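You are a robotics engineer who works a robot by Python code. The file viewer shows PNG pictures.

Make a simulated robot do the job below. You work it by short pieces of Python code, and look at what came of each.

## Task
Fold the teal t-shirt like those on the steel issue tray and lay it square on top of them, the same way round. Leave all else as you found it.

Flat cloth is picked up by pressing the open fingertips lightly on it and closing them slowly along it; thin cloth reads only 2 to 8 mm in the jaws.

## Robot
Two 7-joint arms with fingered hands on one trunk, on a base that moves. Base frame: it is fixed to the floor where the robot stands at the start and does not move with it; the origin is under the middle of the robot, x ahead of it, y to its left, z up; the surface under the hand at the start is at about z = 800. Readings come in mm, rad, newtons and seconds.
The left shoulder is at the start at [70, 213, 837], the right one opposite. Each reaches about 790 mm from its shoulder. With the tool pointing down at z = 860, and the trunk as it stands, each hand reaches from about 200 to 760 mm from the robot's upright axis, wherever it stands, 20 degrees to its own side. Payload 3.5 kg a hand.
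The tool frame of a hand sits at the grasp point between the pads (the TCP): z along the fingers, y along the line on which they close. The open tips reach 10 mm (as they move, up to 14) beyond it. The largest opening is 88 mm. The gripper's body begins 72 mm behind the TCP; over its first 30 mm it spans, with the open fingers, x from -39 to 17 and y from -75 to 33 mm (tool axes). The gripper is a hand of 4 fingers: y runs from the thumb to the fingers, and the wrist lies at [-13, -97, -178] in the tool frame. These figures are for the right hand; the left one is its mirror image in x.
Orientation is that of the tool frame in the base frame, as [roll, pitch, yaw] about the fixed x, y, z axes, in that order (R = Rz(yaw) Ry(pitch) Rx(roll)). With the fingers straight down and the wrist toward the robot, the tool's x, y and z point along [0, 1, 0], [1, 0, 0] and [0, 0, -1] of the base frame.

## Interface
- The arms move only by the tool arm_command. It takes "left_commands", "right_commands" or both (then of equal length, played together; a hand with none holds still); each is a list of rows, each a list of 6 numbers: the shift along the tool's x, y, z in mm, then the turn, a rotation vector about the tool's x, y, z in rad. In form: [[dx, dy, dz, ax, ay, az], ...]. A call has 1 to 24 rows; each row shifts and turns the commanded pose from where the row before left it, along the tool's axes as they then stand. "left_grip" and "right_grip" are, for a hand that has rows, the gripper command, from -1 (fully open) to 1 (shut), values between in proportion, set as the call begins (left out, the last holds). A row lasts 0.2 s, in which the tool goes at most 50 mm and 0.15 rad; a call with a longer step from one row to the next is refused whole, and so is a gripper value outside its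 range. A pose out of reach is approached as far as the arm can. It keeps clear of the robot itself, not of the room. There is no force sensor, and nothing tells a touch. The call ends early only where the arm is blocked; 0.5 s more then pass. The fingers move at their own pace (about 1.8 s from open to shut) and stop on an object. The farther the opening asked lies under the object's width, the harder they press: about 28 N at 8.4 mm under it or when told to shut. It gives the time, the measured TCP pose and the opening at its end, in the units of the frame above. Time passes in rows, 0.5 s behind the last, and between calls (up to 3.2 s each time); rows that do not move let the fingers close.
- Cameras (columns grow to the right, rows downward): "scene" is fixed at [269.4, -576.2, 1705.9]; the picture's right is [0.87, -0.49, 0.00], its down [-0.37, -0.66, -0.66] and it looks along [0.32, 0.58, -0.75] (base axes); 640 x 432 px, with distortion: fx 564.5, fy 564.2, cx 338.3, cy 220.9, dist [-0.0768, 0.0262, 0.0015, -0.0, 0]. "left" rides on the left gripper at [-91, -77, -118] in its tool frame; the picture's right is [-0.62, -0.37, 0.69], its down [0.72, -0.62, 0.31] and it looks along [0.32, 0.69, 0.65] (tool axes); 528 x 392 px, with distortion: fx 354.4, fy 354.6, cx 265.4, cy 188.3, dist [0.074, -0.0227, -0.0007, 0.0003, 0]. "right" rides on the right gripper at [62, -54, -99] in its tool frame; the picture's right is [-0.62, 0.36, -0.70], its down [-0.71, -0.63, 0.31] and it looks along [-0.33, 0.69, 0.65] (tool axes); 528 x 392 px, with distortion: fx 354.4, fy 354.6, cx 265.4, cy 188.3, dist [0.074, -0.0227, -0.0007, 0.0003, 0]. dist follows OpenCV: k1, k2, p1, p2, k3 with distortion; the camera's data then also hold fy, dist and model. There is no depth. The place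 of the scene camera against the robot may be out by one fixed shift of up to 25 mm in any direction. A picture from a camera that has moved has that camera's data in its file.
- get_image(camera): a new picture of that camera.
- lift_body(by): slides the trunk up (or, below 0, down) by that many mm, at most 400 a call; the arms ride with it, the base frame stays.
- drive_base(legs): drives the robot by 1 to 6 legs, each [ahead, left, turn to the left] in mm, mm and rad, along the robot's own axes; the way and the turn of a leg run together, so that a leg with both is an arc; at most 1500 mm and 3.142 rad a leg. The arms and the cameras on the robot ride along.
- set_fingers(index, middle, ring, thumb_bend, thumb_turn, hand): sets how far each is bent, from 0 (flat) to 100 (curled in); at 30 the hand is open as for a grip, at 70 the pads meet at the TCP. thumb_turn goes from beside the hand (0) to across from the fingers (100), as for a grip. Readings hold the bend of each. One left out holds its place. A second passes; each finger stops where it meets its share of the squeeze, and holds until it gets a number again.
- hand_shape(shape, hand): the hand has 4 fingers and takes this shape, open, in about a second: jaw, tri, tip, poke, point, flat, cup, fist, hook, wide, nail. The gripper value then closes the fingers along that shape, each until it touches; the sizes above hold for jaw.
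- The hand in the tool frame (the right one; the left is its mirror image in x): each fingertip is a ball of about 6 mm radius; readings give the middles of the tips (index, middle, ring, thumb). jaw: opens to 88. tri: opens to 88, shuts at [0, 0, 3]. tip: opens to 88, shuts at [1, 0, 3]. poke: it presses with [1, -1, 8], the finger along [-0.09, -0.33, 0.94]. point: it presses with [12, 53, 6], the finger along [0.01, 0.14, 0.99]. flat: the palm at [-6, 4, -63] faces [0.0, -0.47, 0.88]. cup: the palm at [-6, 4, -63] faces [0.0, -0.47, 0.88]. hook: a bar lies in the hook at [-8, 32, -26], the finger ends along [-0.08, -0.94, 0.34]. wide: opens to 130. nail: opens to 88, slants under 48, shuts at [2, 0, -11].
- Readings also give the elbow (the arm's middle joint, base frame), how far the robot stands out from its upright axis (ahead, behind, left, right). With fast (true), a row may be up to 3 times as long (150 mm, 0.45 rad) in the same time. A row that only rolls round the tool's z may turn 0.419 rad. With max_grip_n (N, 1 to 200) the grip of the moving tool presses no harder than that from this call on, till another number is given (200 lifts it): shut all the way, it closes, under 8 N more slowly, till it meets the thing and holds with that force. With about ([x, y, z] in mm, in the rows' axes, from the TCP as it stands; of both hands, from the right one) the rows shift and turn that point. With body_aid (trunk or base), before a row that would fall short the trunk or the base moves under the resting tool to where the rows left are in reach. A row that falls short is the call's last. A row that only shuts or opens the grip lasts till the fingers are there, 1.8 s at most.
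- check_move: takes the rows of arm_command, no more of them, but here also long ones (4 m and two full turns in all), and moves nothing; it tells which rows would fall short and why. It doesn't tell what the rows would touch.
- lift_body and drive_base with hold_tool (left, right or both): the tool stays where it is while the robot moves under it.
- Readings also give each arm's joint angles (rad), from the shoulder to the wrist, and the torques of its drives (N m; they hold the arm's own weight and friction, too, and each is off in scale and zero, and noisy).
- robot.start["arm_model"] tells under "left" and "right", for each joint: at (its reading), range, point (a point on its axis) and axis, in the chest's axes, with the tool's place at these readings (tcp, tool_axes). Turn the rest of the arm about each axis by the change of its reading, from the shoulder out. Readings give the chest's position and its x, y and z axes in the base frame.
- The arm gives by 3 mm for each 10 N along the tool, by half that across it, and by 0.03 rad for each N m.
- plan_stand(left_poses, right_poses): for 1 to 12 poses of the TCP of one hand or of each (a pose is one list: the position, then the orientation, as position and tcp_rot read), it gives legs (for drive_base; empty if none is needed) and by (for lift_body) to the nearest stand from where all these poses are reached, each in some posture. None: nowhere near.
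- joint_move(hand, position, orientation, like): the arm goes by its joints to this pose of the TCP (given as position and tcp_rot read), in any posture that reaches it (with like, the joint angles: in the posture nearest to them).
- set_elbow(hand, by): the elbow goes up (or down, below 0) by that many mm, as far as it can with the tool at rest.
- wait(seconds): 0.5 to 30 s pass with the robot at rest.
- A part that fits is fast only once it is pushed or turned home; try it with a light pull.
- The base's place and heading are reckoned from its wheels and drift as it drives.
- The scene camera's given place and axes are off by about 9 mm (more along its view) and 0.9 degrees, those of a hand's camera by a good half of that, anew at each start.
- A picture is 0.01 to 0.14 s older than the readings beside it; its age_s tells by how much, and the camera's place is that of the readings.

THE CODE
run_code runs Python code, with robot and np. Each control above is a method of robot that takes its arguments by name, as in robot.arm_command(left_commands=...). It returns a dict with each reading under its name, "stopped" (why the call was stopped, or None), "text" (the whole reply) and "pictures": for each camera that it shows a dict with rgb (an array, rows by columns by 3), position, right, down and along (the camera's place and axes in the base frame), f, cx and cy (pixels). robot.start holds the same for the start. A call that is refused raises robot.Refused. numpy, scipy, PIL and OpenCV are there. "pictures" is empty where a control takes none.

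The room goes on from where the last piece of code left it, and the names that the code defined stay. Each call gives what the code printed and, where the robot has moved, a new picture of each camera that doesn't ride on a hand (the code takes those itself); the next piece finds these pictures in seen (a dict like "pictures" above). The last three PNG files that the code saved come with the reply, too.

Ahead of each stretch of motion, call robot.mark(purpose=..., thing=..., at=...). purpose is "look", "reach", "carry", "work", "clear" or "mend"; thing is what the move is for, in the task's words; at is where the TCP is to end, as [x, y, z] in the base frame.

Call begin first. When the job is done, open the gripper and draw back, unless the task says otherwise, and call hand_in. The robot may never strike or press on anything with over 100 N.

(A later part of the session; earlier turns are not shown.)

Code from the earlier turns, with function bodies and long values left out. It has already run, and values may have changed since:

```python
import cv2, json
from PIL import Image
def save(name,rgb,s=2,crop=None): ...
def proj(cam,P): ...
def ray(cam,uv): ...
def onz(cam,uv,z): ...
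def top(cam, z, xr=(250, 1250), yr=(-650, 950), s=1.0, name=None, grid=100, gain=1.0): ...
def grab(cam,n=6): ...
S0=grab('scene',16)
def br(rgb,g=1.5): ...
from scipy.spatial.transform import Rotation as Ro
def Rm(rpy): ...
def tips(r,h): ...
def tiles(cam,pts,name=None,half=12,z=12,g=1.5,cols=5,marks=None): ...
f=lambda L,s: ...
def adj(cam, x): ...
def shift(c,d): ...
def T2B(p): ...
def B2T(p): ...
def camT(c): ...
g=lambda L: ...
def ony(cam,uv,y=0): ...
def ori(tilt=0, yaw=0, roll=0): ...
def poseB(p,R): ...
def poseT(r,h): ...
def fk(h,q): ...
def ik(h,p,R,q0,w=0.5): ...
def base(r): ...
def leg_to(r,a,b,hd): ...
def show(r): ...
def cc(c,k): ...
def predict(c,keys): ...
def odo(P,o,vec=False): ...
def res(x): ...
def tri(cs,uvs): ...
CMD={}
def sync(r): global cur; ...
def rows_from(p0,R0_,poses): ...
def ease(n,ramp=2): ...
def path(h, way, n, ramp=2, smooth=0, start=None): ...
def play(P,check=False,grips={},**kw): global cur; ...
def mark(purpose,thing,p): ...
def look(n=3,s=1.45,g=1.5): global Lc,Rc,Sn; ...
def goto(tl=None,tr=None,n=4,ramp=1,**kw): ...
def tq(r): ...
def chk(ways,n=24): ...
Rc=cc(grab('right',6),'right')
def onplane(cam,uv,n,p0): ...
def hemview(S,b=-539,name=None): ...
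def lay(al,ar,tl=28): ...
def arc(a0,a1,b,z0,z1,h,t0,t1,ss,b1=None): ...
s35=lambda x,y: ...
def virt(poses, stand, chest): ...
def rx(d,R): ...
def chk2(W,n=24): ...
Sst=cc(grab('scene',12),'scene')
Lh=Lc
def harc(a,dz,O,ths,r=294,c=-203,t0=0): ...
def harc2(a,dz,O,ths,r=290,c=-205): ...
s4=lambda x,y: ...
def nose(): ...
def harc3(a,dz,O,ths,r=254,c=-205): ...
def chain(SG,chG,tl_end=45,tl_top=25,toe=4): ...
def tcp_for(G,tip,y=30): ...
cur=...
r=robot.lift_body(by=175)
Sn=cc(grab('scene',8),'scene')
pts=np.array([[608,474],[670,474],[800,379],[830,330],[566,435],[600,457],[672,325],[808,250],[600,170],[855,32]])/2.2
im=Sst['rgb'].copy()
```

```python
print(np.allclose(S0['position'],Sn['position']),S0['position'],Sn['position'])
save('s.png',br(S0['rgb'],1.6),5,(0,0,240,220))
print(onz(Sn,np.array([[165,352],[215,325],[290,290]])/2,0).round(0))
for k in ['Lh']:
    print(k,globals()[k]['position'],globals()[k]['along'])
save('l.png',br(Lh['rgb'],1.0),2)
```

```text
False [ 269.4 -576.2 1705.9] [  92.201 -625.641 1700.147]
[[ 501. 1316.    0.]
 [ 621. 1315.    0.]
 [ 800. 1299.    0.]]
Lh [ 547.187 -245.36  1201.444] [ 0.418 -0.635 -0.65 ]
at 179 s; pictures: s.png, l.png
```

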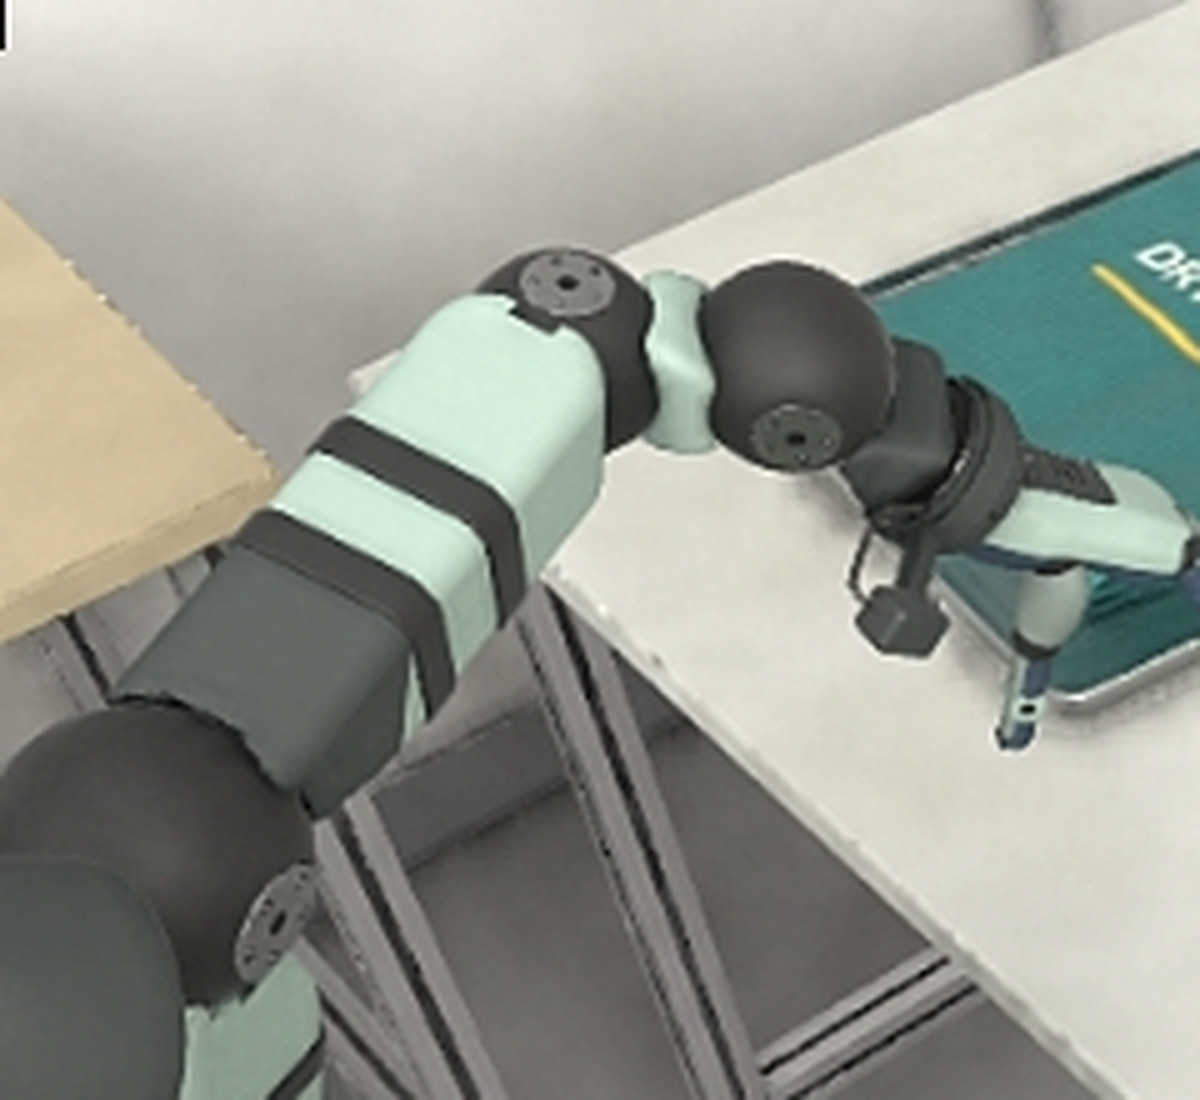

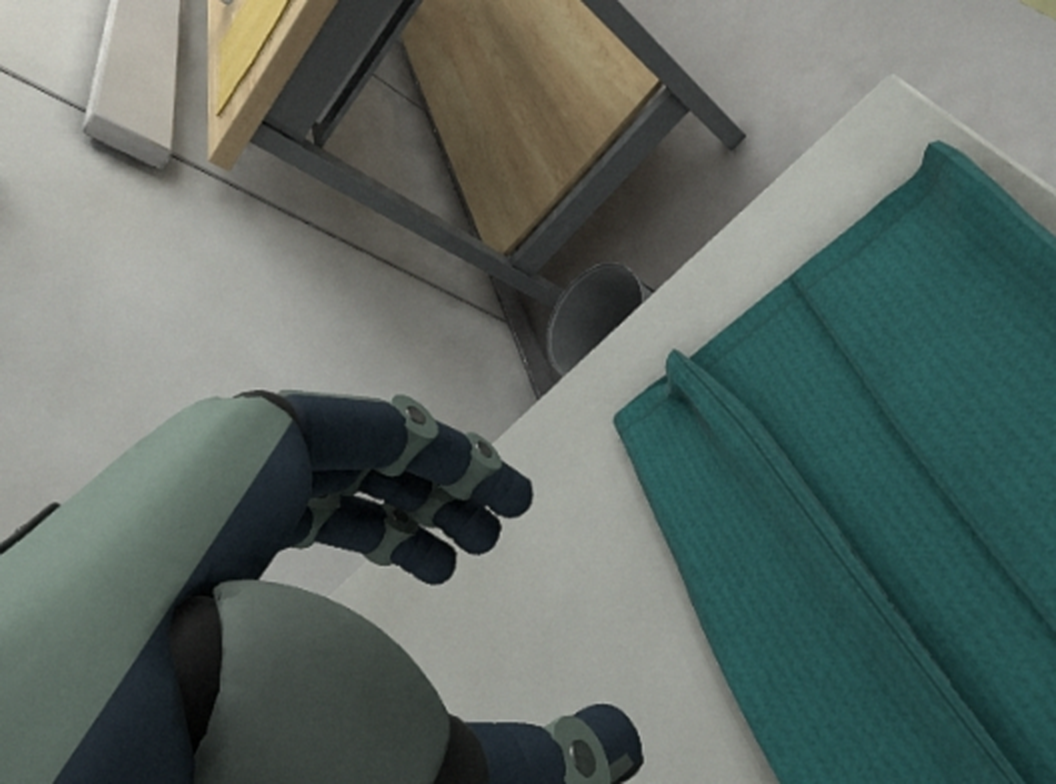

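```python
def pair(c,z,yaw,tilt,half=106.,toe=3.,dzr=-3.):
    c=np.array(c,float); y=np.radians(yaw); l=np.array([-np.sin(y),np.cos(y)])
    return ((np.r_[c+l*half,z],ori(tilt,yaw-toe)),(np.r_[c-l*half,z+dzr],ori(tilt,yaw+toe)))
def pairpath(keys,n,ramp=3,sm=1.0):
    # keys: rows (a,b,z,yaw,tilt,half); smooth interpolation by weighted length
    K=np.array(keys,float); w=np.array([1,1,1,4.5,4.5,0]); d=np.linalg.norm(np.diff(K,axis=0)*w,axis=1); s=np.r_[0,np.cumsum(np.maximum(d,1e-3))]
    at=lambda t:np.stack([np.interp(t,s,K[:,k]) for k in range(6)],-1)
    L=[];R=[]
    for t in ease(n,ramp)*s[-1]:
        t=min(t,s[-1]); ww=min(sm,t,s[-1]-t); k=at(np.linspace(t-ww,t+ww,21)).mean(0)
        a,b=pair(k[:2],k[2],k[3],k[4],k[5]); L.append(a);R.append(b)
    return L,R
G=(225,380,0.)
B=base(cur); Rz=Ro.from_euler('z',G[2]-B[2]).as_matrix()
cL=Rz@(CMD['left'][0]-[B[0],B[1],0])+[G[0],G[1],0]; cR=Rz@(CMD['right'][0]-[B[0],B[1],0])+[G[0],G[1],0]
c=(cL+cR)/2; yaw0=np.degrees(np.arctan2(*(cL-cR)[[1,0]]))-90; print(cL,cR,c,yaw0,np.linalg.norm((cL-cR)[:2]))
u=np.array([np.cos(np.radians(-4)),np.sin(np.radians(-4))]); c0=np.array([630.,447.])
K1=[(c[0],c[1],cL[2],yaw0,-6,106),(*(c0+u*300),1215,-10,25,106),(*(c0+u*400),1200,-4,35,106)]
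L,R=pairpath(K1,16,3,60)
play({'left':virt(L,G,1272.6),'right':virt(R,G,1272.6)},check=True)
K2=[(*(c0+u*400),1200,-4,35,106),(*(c0+u*385),1160,-4,35,106),(*(c0+u*25),868,-4,38,106)]
L2,R2=pairpath(K2,8,1,30)
play({'left':virt(L+L2,G,1272.6),'right':virt(R+R2,G,1272.6)},check=True)
```

```text
[ 697.888  582.029 1217.8  ] [ 551.404  429.034 1213.5  ] [ 624.646  505.532 1215.65 ] -43.75427003192877 211.8137153255189
max step 37.8 0.08 every row is in reach
left fingertips at the last pose, as now bent (base frame): [[987.0, -129.0, 1201.0], [996.0, -116.0, 1200.0], [1001.0, -103.0, 1203.0], [979.0, -117.0, 1192.0]]
right fingertips at the last pose, as now bent (base frame): [[879.0, -294.0, 1198.0], [869.0, -308.0, 1197.0], [861.0, -318.0, 1198.0], [864.0, -292.0, 1188.0]]
max step 72.3 0.08 every row is in reach
left fingertips at the last pose, as now bent (base frame): [[676.0, 77.0, 867.0], [686.0, 90.0, 866.0], [691.0, 102.0, 868.0], [669.0, 89.0, 857.0]]
right fingertips at the last pose, as now bent (base frame): [[566.0, -88.0, 866.0], [557.0, -102.0, 865.0], [548.0, -112.0, 866.0], [551.0, -86.0, 855.0]]
at 179 s; pictures: scene
```

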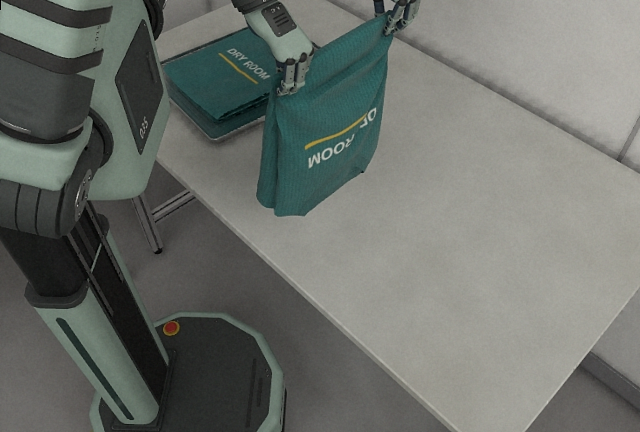

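```python
mark('carry','folded t-shirt',(625,505,1216))
r=robot.drive_base(legs=[leg_to(cur,225,380,0)]); sync(r); show(r)
look(3)
save('s.png',br(Sn['rgb'],1.4),3,(0,0,440,260))
```

```text
t 181.3 stopped None base [227.788 388.87    0.005] chest z 1272.4
left [ 701.5  583.4 1218.3] z [-0.073  0.074 -0.995] y [ 0.684 -0.722 -0.104] open 0.0 q [ 2.6   0.82  0.85  1.88  0.86 -0.52 -1.19] elb [ 425.  801. 1449.]
right [ 554.7  431.3 1214.1] z [-0.077  0.071 -0.995] y [ 0.744 -0.661 -0.104] open 0.0 q [ 2.79 -0.24  1.34  1.87  1.28 -0.78  1.06] elb [ 400.  272. 1533.]
at 183 s; pictures: scene, h.png, s.png
```

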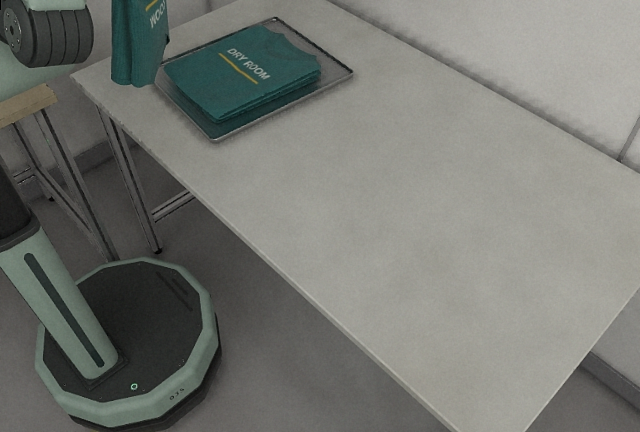

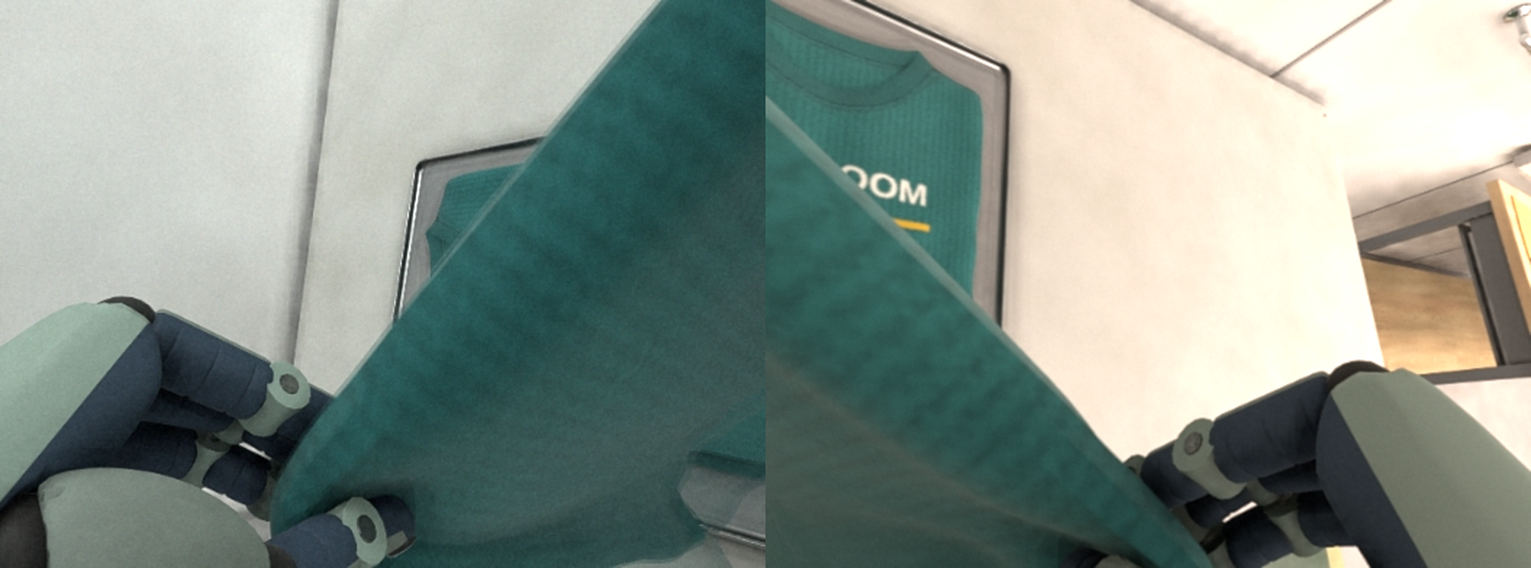

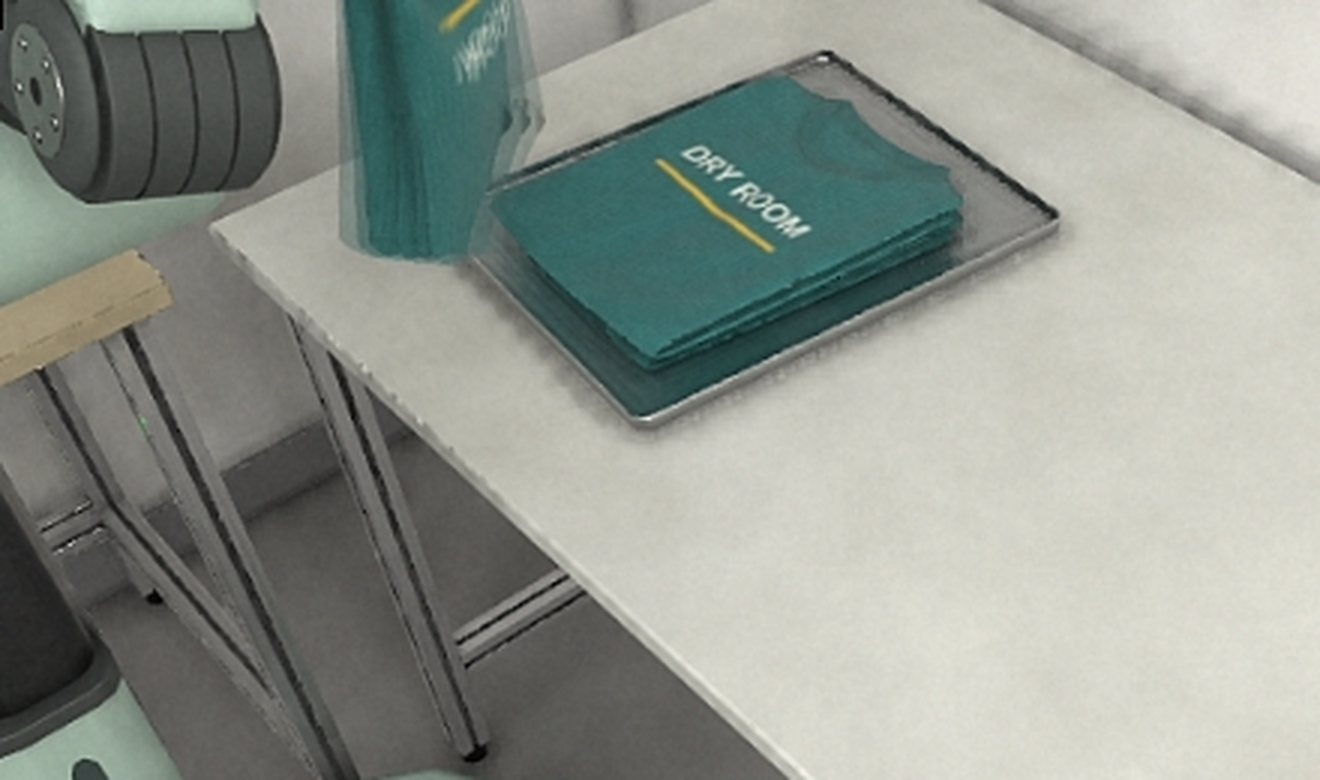

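```python
look(3)
def hp(p,h): p=np.array(p,float).reshape(-1,2); return (p-([765.6,0] if h=='right' else [0,0]))/1.45-0.15
print('R bar,collar,shoulder',onz(Rc,hp([[929.5,228],[917,52],[980,93],[973,290]],'right'),840).round(1))
print('L collar,shoulder',onz(Lc,hp([[427,232],[447,180]],'left'),840).round(1))
print('tray corner',onz(Rc,hp([[1008,68]],'right'),820).round(1),onz(Lc,hp([[419,163]],'left'),820).round(1))
A=top(Rc,840,(560,1080),(200,680),1.3,gain=1.1,grid=50); Bv=top(Sn,840,(560,1080),(200,680),1.3,gain=1.6,grid=50); C=top(Lc,840,(560,1080),(200,680),1.3,gain=1.3,grid=50)
Image.fromarray(np.hstack([C,A,Bv])).save('t.png')
Sref=cc(grab('scene',8),'scene')
save('s.png',br(Sref['rgb'],1.6),4,(90,0,380,170))
```

```text
R bar,collar,shoulder [[777.2 360.  840. ]
 [970.3 372.2 840. ]
 [947.5 306.  840. ]
 [718.  318.  840. ]]
L collar,shoulder [[970.  368.6 840. ]
 [945.6 304.4 840. ]]
tray corner [[1011.2  260.6  820. ]] [[1008.3  258.9  820. ]]
at 183 s; pictures: h.png, t.png, s.png
```

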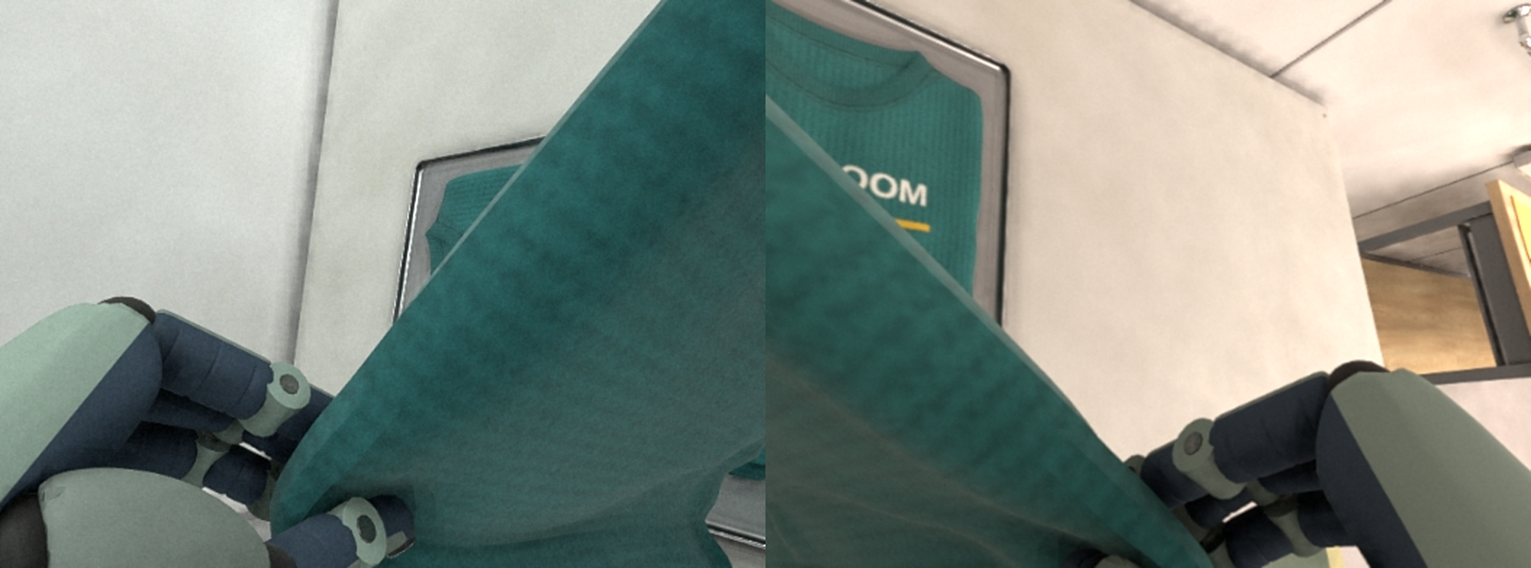

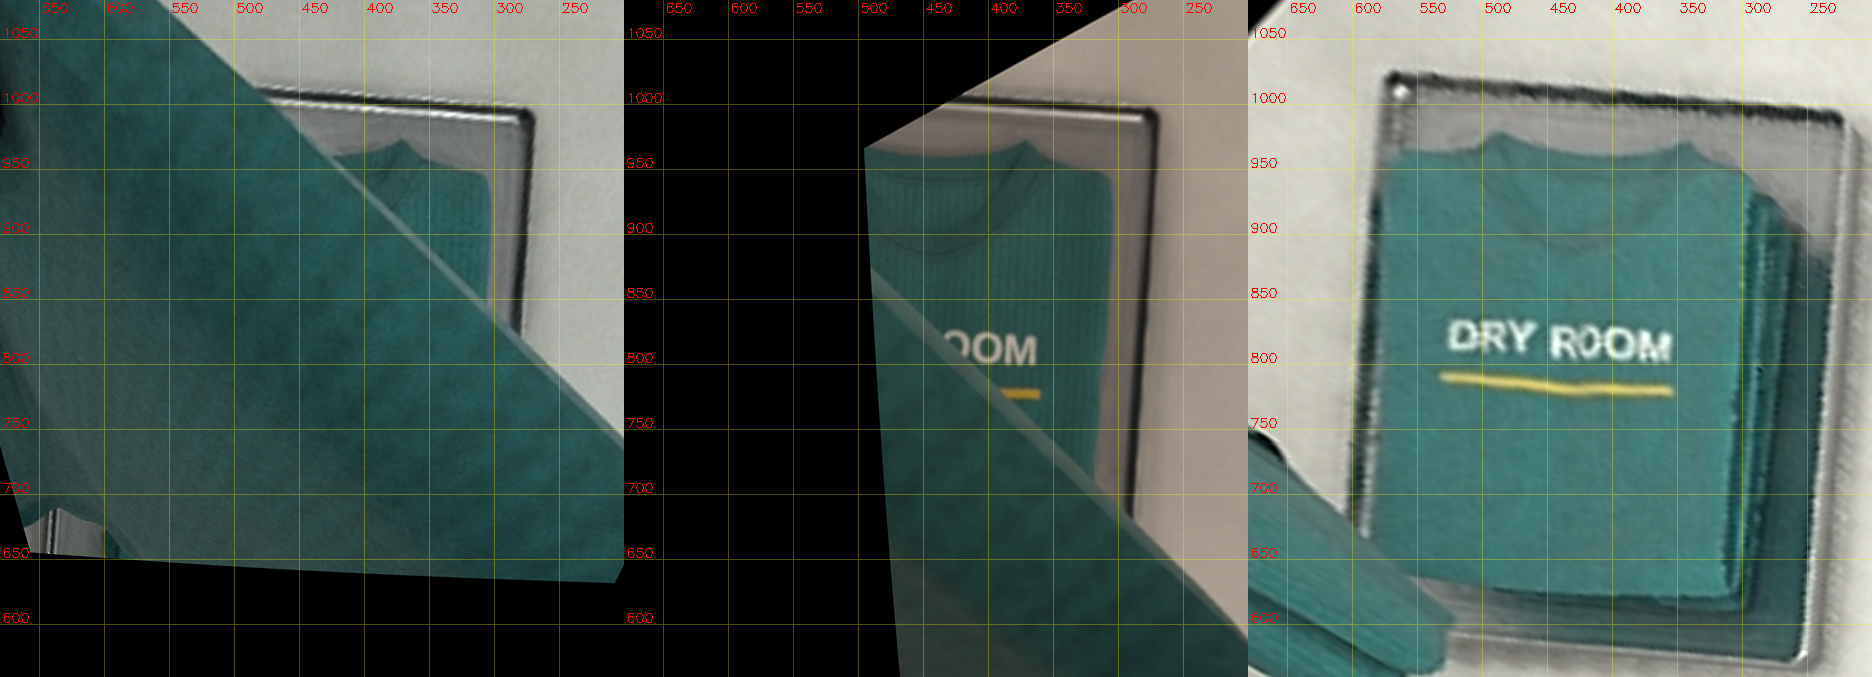

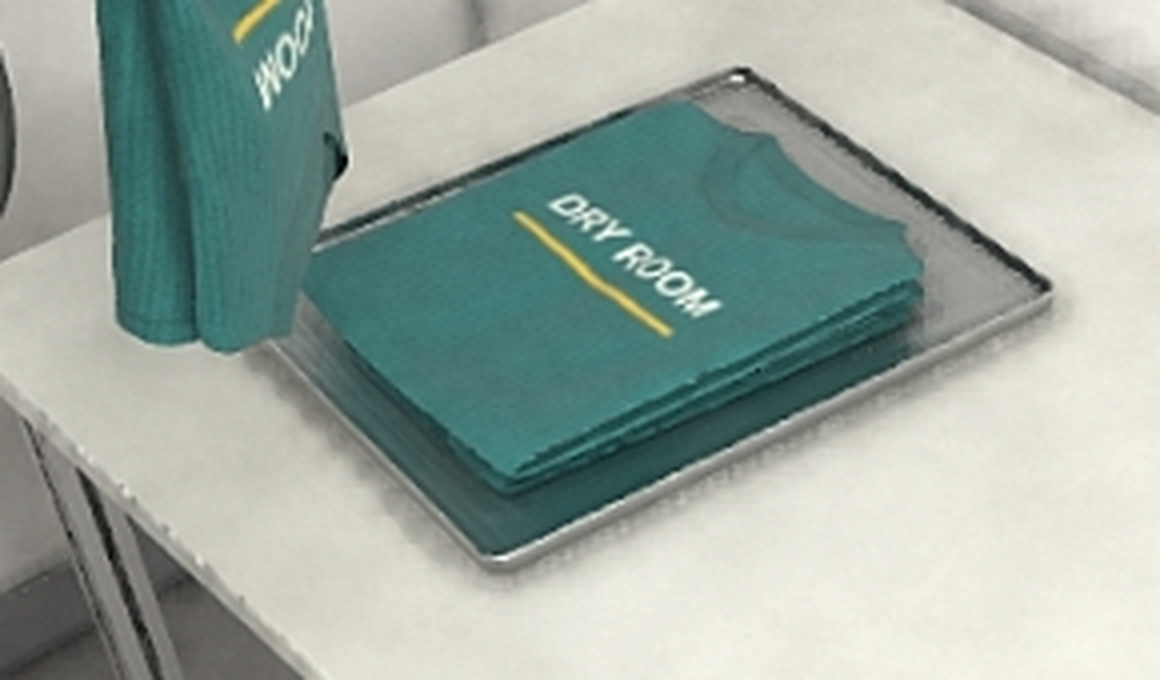

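```python
YW=-3.7; u=np.array([np.cos(np.radians(YW)),np.sin(np.radians(YW))]); c0=np.array([629.,461.])
def pair(c,z,yaw,tilt,half=106.,toe=2.5,dzr=-3.5):
    c=np.array(c,float); y=np.radians(yaw); l=np.array([-np.sin(y),np.cos(y)])
    return ((np.r_[c+l*half,z],ori(tilt,yaw-toe)),(np.r_[c-l*half,z+dzr],ori(tilt,yaw+toe)))
cL=CMD['left'][0]; cR=CMD['right'][0]; c=(cL+cR)/2; yaw0=np.degrees(np.arctan2(*(cL-cR)[[1,0]]))-90
K1=[(c[0],c[1],cL[2],yaw0,-6,105.6),(*(c0+u*290),1217,-9,24,106),(*(c0+u*400),1205,YW,35,106)]
L,R=pairpath(K1,18,5,70)
ck=play({'left':L,'right':R},check=True)
if 'every row is in reach' in ck['text']:
    mark('carry','folded t-shirt',np.r_[c0+u*400,1205])
    r=play({'left':L,'right':R})
    look(2)
    save('s.png',br(Sn['rgb'],1.6),4,(130,0,420,170))
```

```text
max step 37.3 0.083 every row is in reach
left fingertips at the last pose, as now bent (base frame): [[851.0, 798.0, 1204.0], [848.0, 814.0, 1203.0], [842.0, 827.0, 1206.0], [837.0, 803.0, 1195.0]]
right fingertips at the last pose, as now bent (base frame): [[895.0, 604.0, 1203.0], [897.0, 587.0, 1201.0], [897.0, 573.0, 1202.0], [883.0, 598.0, 1193.0]]
left at [1033.2  542.3 1206.4] err [-1.8  1.3  1.4] rot 0.003 open 0.0 q [ 1.93  0.29  0.9   0.91  0.28  0.18 -0.84]
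right at [1019.2  331.1 1203.4] err [-2.2  1.7  1.9] rot 0.004 open 0.0 q [ 2.05 -0.16  0.41  0.87  0.43  0.14 -0.12]
at 189 s; pictures: scene, h.png, s.png
```

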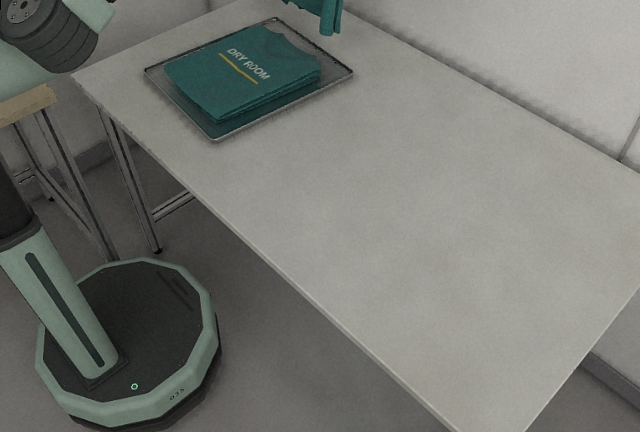

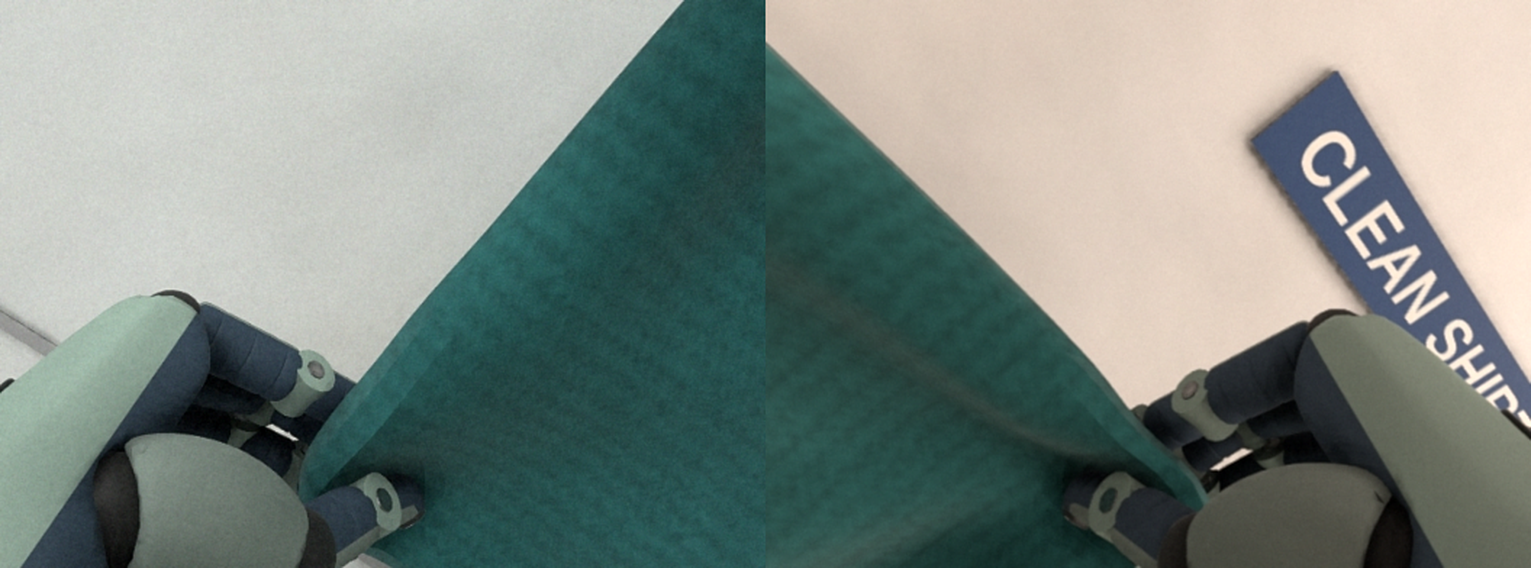

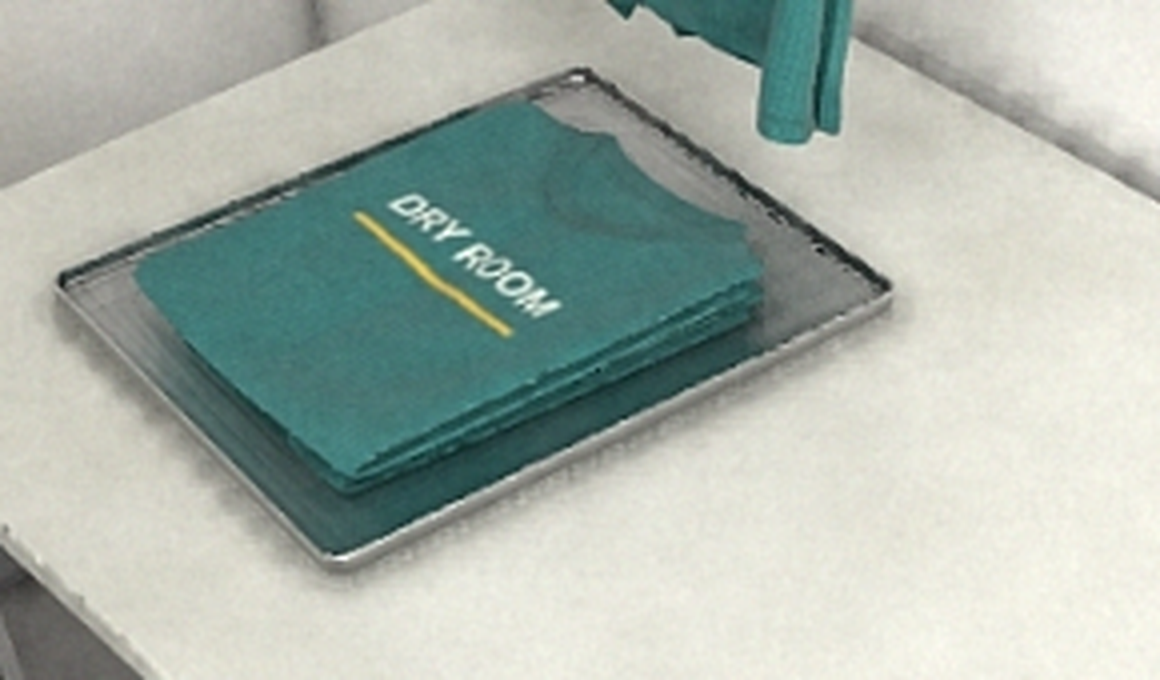

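```python
Sn=cc(grab('scene',8),'scene')
save('s.png',br(Sn['rgb'],1.7),9,(250,0,370,90))
pts=np.array([[760,135],[785,141],[810,137],[830,133],[630,17],[680,36]])/4+[130,0]-0.4
for bb in (280,295,310,380,450,520):
    d=ray(Sn,pts); t=(bb-Sn['position'][1])/d[:,1]; print(bb,(Sn['position']+d*t[:,None]).round(0).tolist())
```

```text
280 [[929.0, 280.0, 952.0], [950.0, 280.0, 939.0], [971.0, 280.0, 933.0], [989.0, 280.0, 929.0], [832.0, 280.0, 1066.0], [867.0, 280.0, 1041.0]]
295 [[943.0, 295.0, 940.0], [964.0, 295.0, 927.0], [986.0, 295.0, 920.0], [1004.0, 295.0, 916.0], [844.0, 295.0, 1056.0], [880.0, 295.0, 1030.0]]
310 [[956.0, 310.0, 927.0], [978.0, 310.0, 914.0], [1000.0, 310.0, 908.0], [1019.0, 310.0, 903.0], [856.0, 310.0, 1045.0], [893.0, 310.0, 1020.0]]
380 [[1021.0, 380.0, 870.0], [1044.0, 380.0, 855.0], [1068.0, 380.0, 848.0], [1088.0, 380.0, 844.0], [913.0, 380.0, 996.0], [953.0, 380.0, 969.0]]
450 [[1086.0, 450.0, 812.0], [1111.0, 450.0, 796.0], [1136.0, 450.0, 789.0], [1157.0, 450.0, 784.0], [970.0, 450.0, 948.0], [1013.0, 450.0, 918.0]]
520 [[1150.0, 520.0, 754.0], [1177.0, 520.0, 738.0], [1204.0, 520.0, 730.0], [1226.0, 520.0, 724.0], [1027.0, 520.0, 899.0], [1073.0, 520.0, 867.0]]
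at 189 s; pictures: s.png
```

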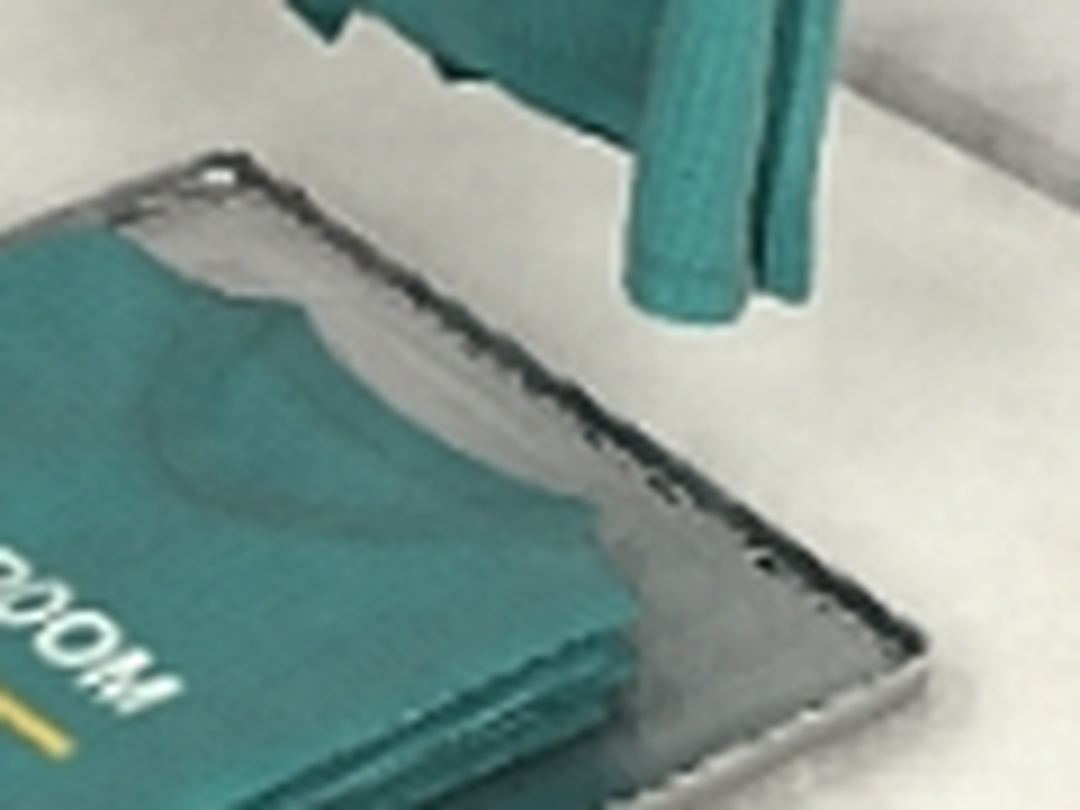

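```python
K2=[(*(c0+u*400),1205,YW,35,106),(*(c0+u*390),1134,YW,35,106),(*(c0+u*235),1022,YW,36,106)]
L,R=pairpath(K2,13,3,35)
ck=play({'left':L,'right':R},check=True)
if 'every row is in reach' in ck['text']:
    mark('carry','folded t-shirt',np.r_[c0+u*25,868])
    r=play({'left':L,'right':R})
    look(4)
    save('s.png',br(Sn['rgb'],1.6),5,(130,0,380,160))
```

```text
max step 26.3 0.002 every row is in reach
left fingertips at the last pose, as now bent (base frame): [[690.0, 763.0, 1021.0], [688.0, 779.0, 1019.0], [683.0, 793.0, 1022.0], [675.0, 769.0, 1012.0]]
right fingertips at the last pose, as now bent (base frame): [[737.0, 569.0, 1020.0], [736.0, 552.0, 1018.0], [735.0, 539.0, 1019.0], [723.0, 566.0, 1012.0]]
left at [ 867.9  553.3 1022.5] err [-2.4  1.7  0.5] rot 0.005 open 0.0 q [ 1.82  0.59  0.62  1.76 -0.26  0.88 -1.08]
right at [ 854.6  341.3 1019.8] err [-2.1  1.2  1.3] rot 0.006 open 0.0 q [ 1.93 -0.13  0.56  1.63  0.82  0.95  0.32]
at 192 s; pictures: scene, h.png, s.png
```

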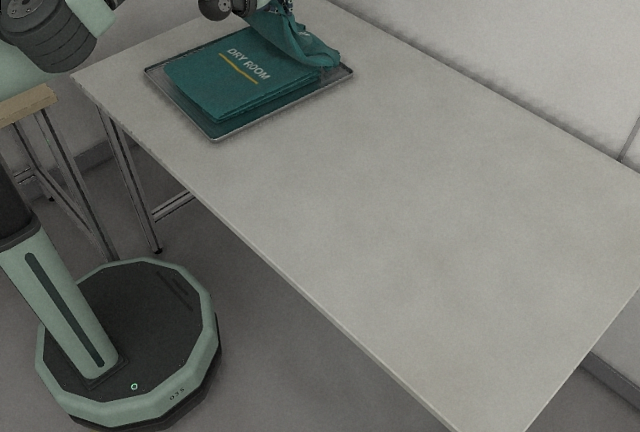

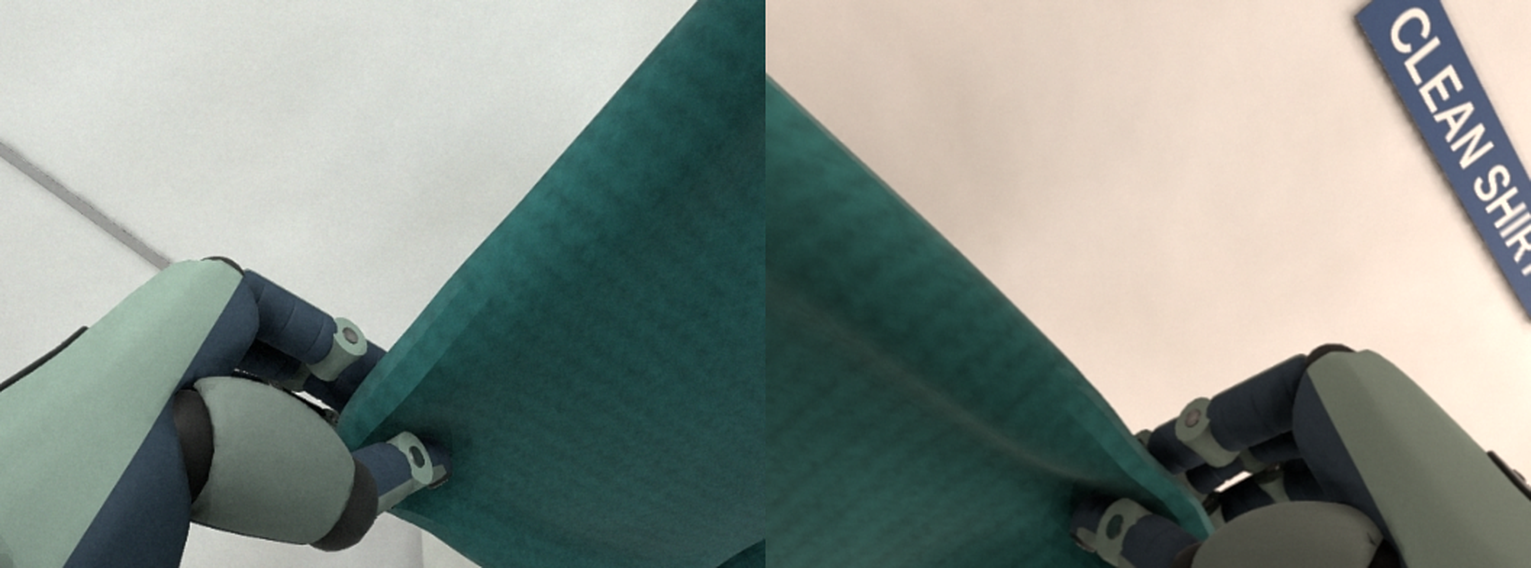

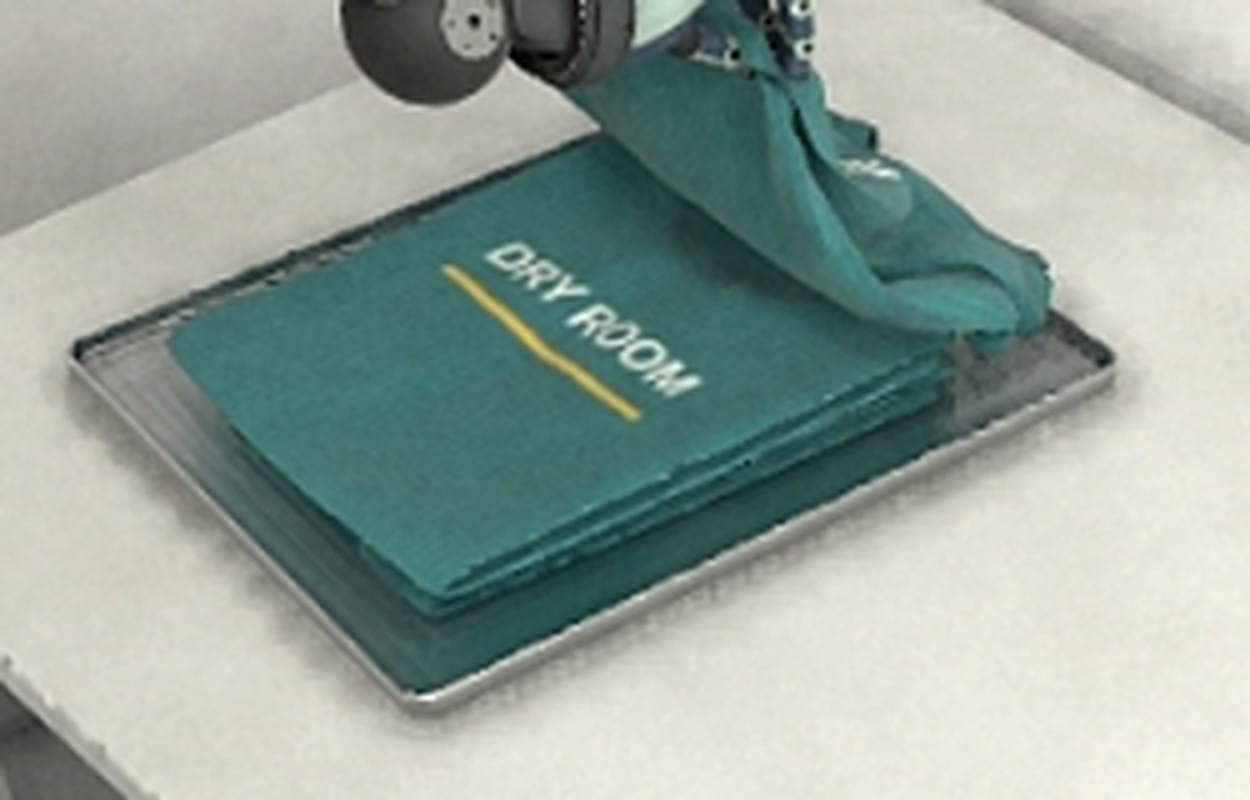

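```python
print(cur['left_bend'],cur['left_fingertips'],cur['right_bend'],cur['right_fingertips'])
K3=[(*(c0+u*235),1022,YW,36,106),(*(c0+u*50),884,YW,38,106)]
L,R=pairpath(K3,12,3,1)
ck=play({'left':L,'right':R},check=True)
if 'every row is in reach' in ck['text']:
    r=play({'left':L,'right':R})
    look(4)
    save('s.png',br(Sn['rgb'],1.6),5,(120,0,370,160))
    print(cur['left_bend'],cur['left_fingertips'],cur['right_bend'],cur['right_fingertips'])
```

```text
[70.0, 70.0, 71.0, 63.0, 100.0] [[-6.2, 2.0, 3.2], [9.9, 1.8, 4.5], [23.8, 0.8, 0.7], [2.4, -13.4, 1.3]] [64.0, 71.0, 72.0, 71.0, 98.0] [[5.2, 6.6, 5.2], [-10.9, 1.9, 4.8], [-23.5, -0.8, -0.2], [6.3, -8.8, 2.8]]
max step 25.6 0.004 every row is in reach
left fingertips at the last pose, as now bent (base frame): [[509.0, 725.0, 883.0], [508.0, 741.0, 881.0], [502.0, 754.0, 884.0], [495.0, 731.0, 874.0]]
right fingertips at the last pose, as now bent (base frame): [[556.0, 529.0, 881.0], [556.0, 513.0, 879.0], [554.0, 500.0, 880.0], [543.0, 527.0, 873.0]]
left at [683.4 565.3 884.6] err [-2.3  1.7  0.6] rot 0.003 open 0.0 q [ 0.87  0.76  0.88  1.88 -1.47  0.69 -2.37]
right at [669.5 352.7 881.6] err [-2.5  0.7  1.1] rot 0.003 open 0.0 q [ 1.31  0.1   0.72  1.86  0.26  1.82 -0.46]
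[70.0, 70.0, 71.0, 63.0, 100.0] [[-6.2, 2.0, 3.2], [9.9, 1.8, 4.5], [23.8, 0.8, 0.7], [2.4, -13.4, 1.3]] [64.0, 71.0, 72.0, 71.0, 98.0] [[5.2, 6.6, 5.2], [-10.9, 1.9, 4.8], [-23.5, -0.8, -0.2], [6.3, -8.8, 2.8]]
at 196 s; pictures: scene, h.png, s.png
```

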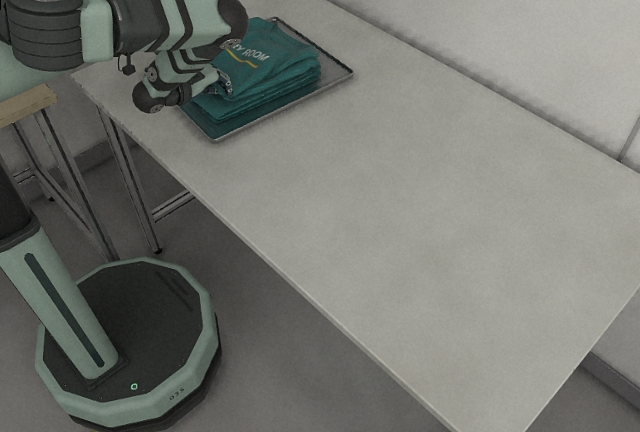

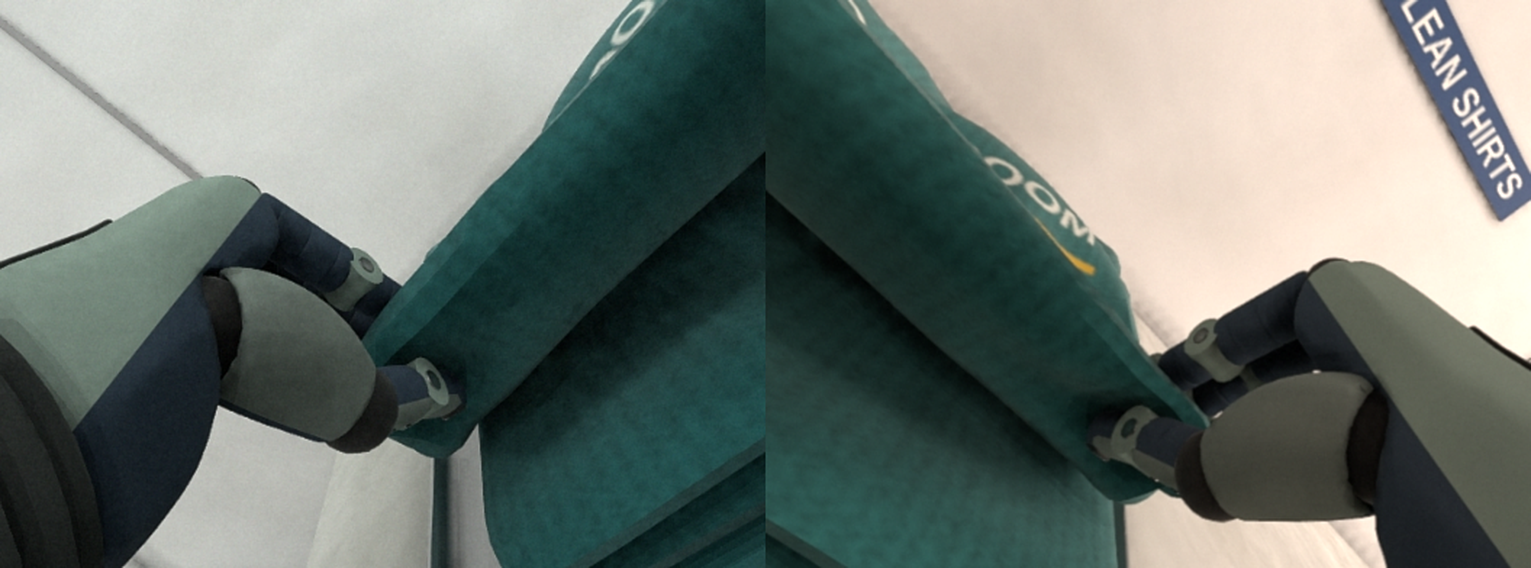

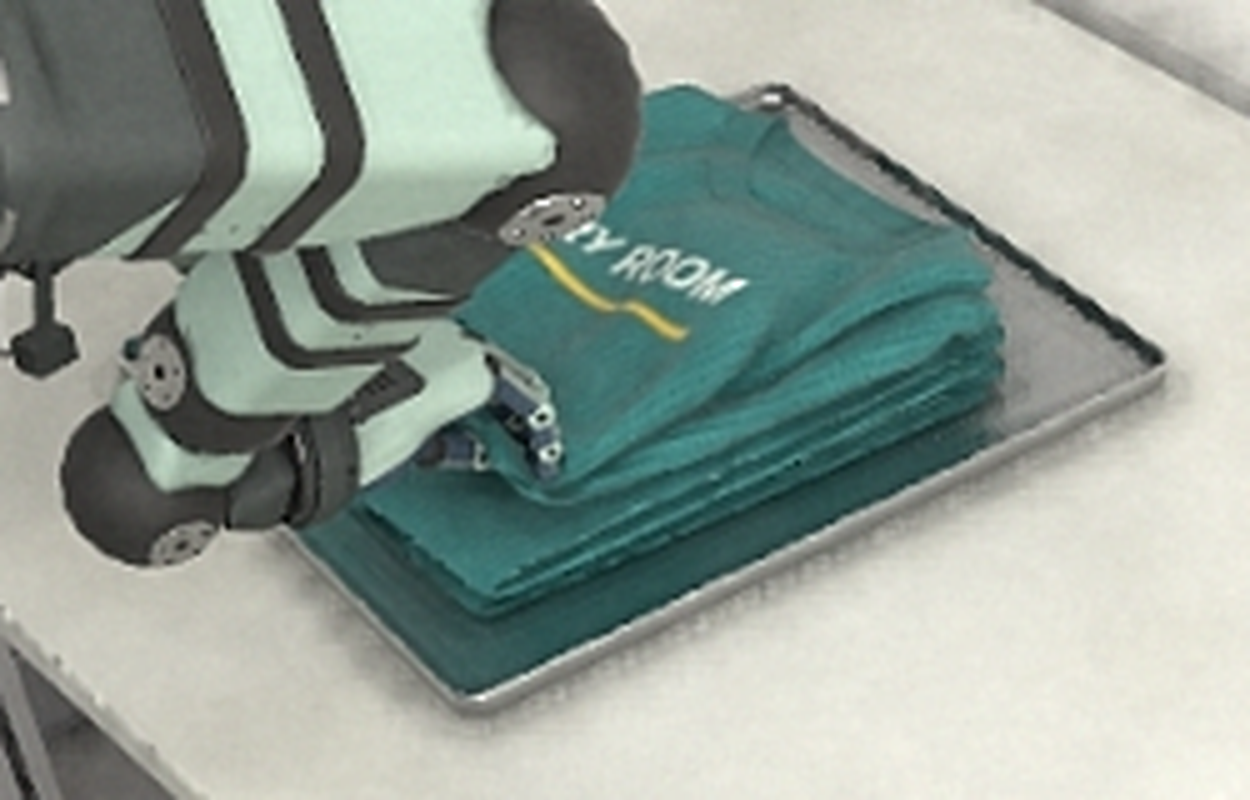

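```python
look(4,g=1.8)
print('L stack left edge',onz(Lc,hp([[479,430],[483,490],[490,540],[500,567]],'left'),840).round(1).tolist())
print('L stack near edge',onz(Lc,hp([[585,567],[680,500],[760,445]],'left'),840).round(1).tolist())
print('R stack right edge',onz(Rc,hp([[1114,510],[1117,560]],'right'),840).round(1).tolist())
print('R stack near edge',onz(Rc,hp([[770,515],[830,567]],'right'),840).round(1).tolist())
# pack corners: on the plane through the pinch
for h,cam,pts in (('left',Lc,[[440,457],[395,437],[470,440]]),('right',Rc,[[1125,502],[1160,490],[1180,495],[1095,485]])):
    p,Rr=poseT(cur,h); n=Rr[:,1]
    print(h,p.round(1),onplane(cam,hp(pts,h),n,p-n*12).round(1).tolist())
# nose line from the two cameras
Ln=hp([[700,0+0],[545,130],[430,258],[385,315]],'left'); 
A=top(Sn,858,(560,1080),(200,680),1.6,gain=1.6,grid=50); Bv=top(Sst,840,(560,1080),(200,680),1.6,gain=1.6,grid=50)
Image.fromarray(np.hstack([A,Bv])).save('t.png')
save('s.png',br(Sn['rgb'],1.7),9,(190,10,340,130))
```

```text
L stack left edge [[711.5, 583.8, 840.0], [680.0, 587.5, 840.0], [659.4, 588.4, 840.0], [648.7, 586.8, 840.0]]
L stack near edge [[630.5, 563.9, 840.0], [627.5, 538.7, 840.0], [625.3, 520.6, 840.0]]
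R stack right edge [[692.8, 315.1, 840.0], [669.4, 316.1, 840.0]]
R stack near edge [[615.0, 417.5, 840.0], [612.7, 403.5, 840.0]]
left [683.4 565.3 884.6] [[699.6, 596.7, 849.0], [680.2, 591.8, 872.9], [702.2, 585.6, 844.1]]
right [669.5 352.7 881.6] [[675.4, 327.8, 854.1], [662.0, 333.3, 871.3], [658.1, 330.3, 876.2], [679.1, 338.0, 849.5]]
at 196 s; pictures: h.png, t.png, s.png
```

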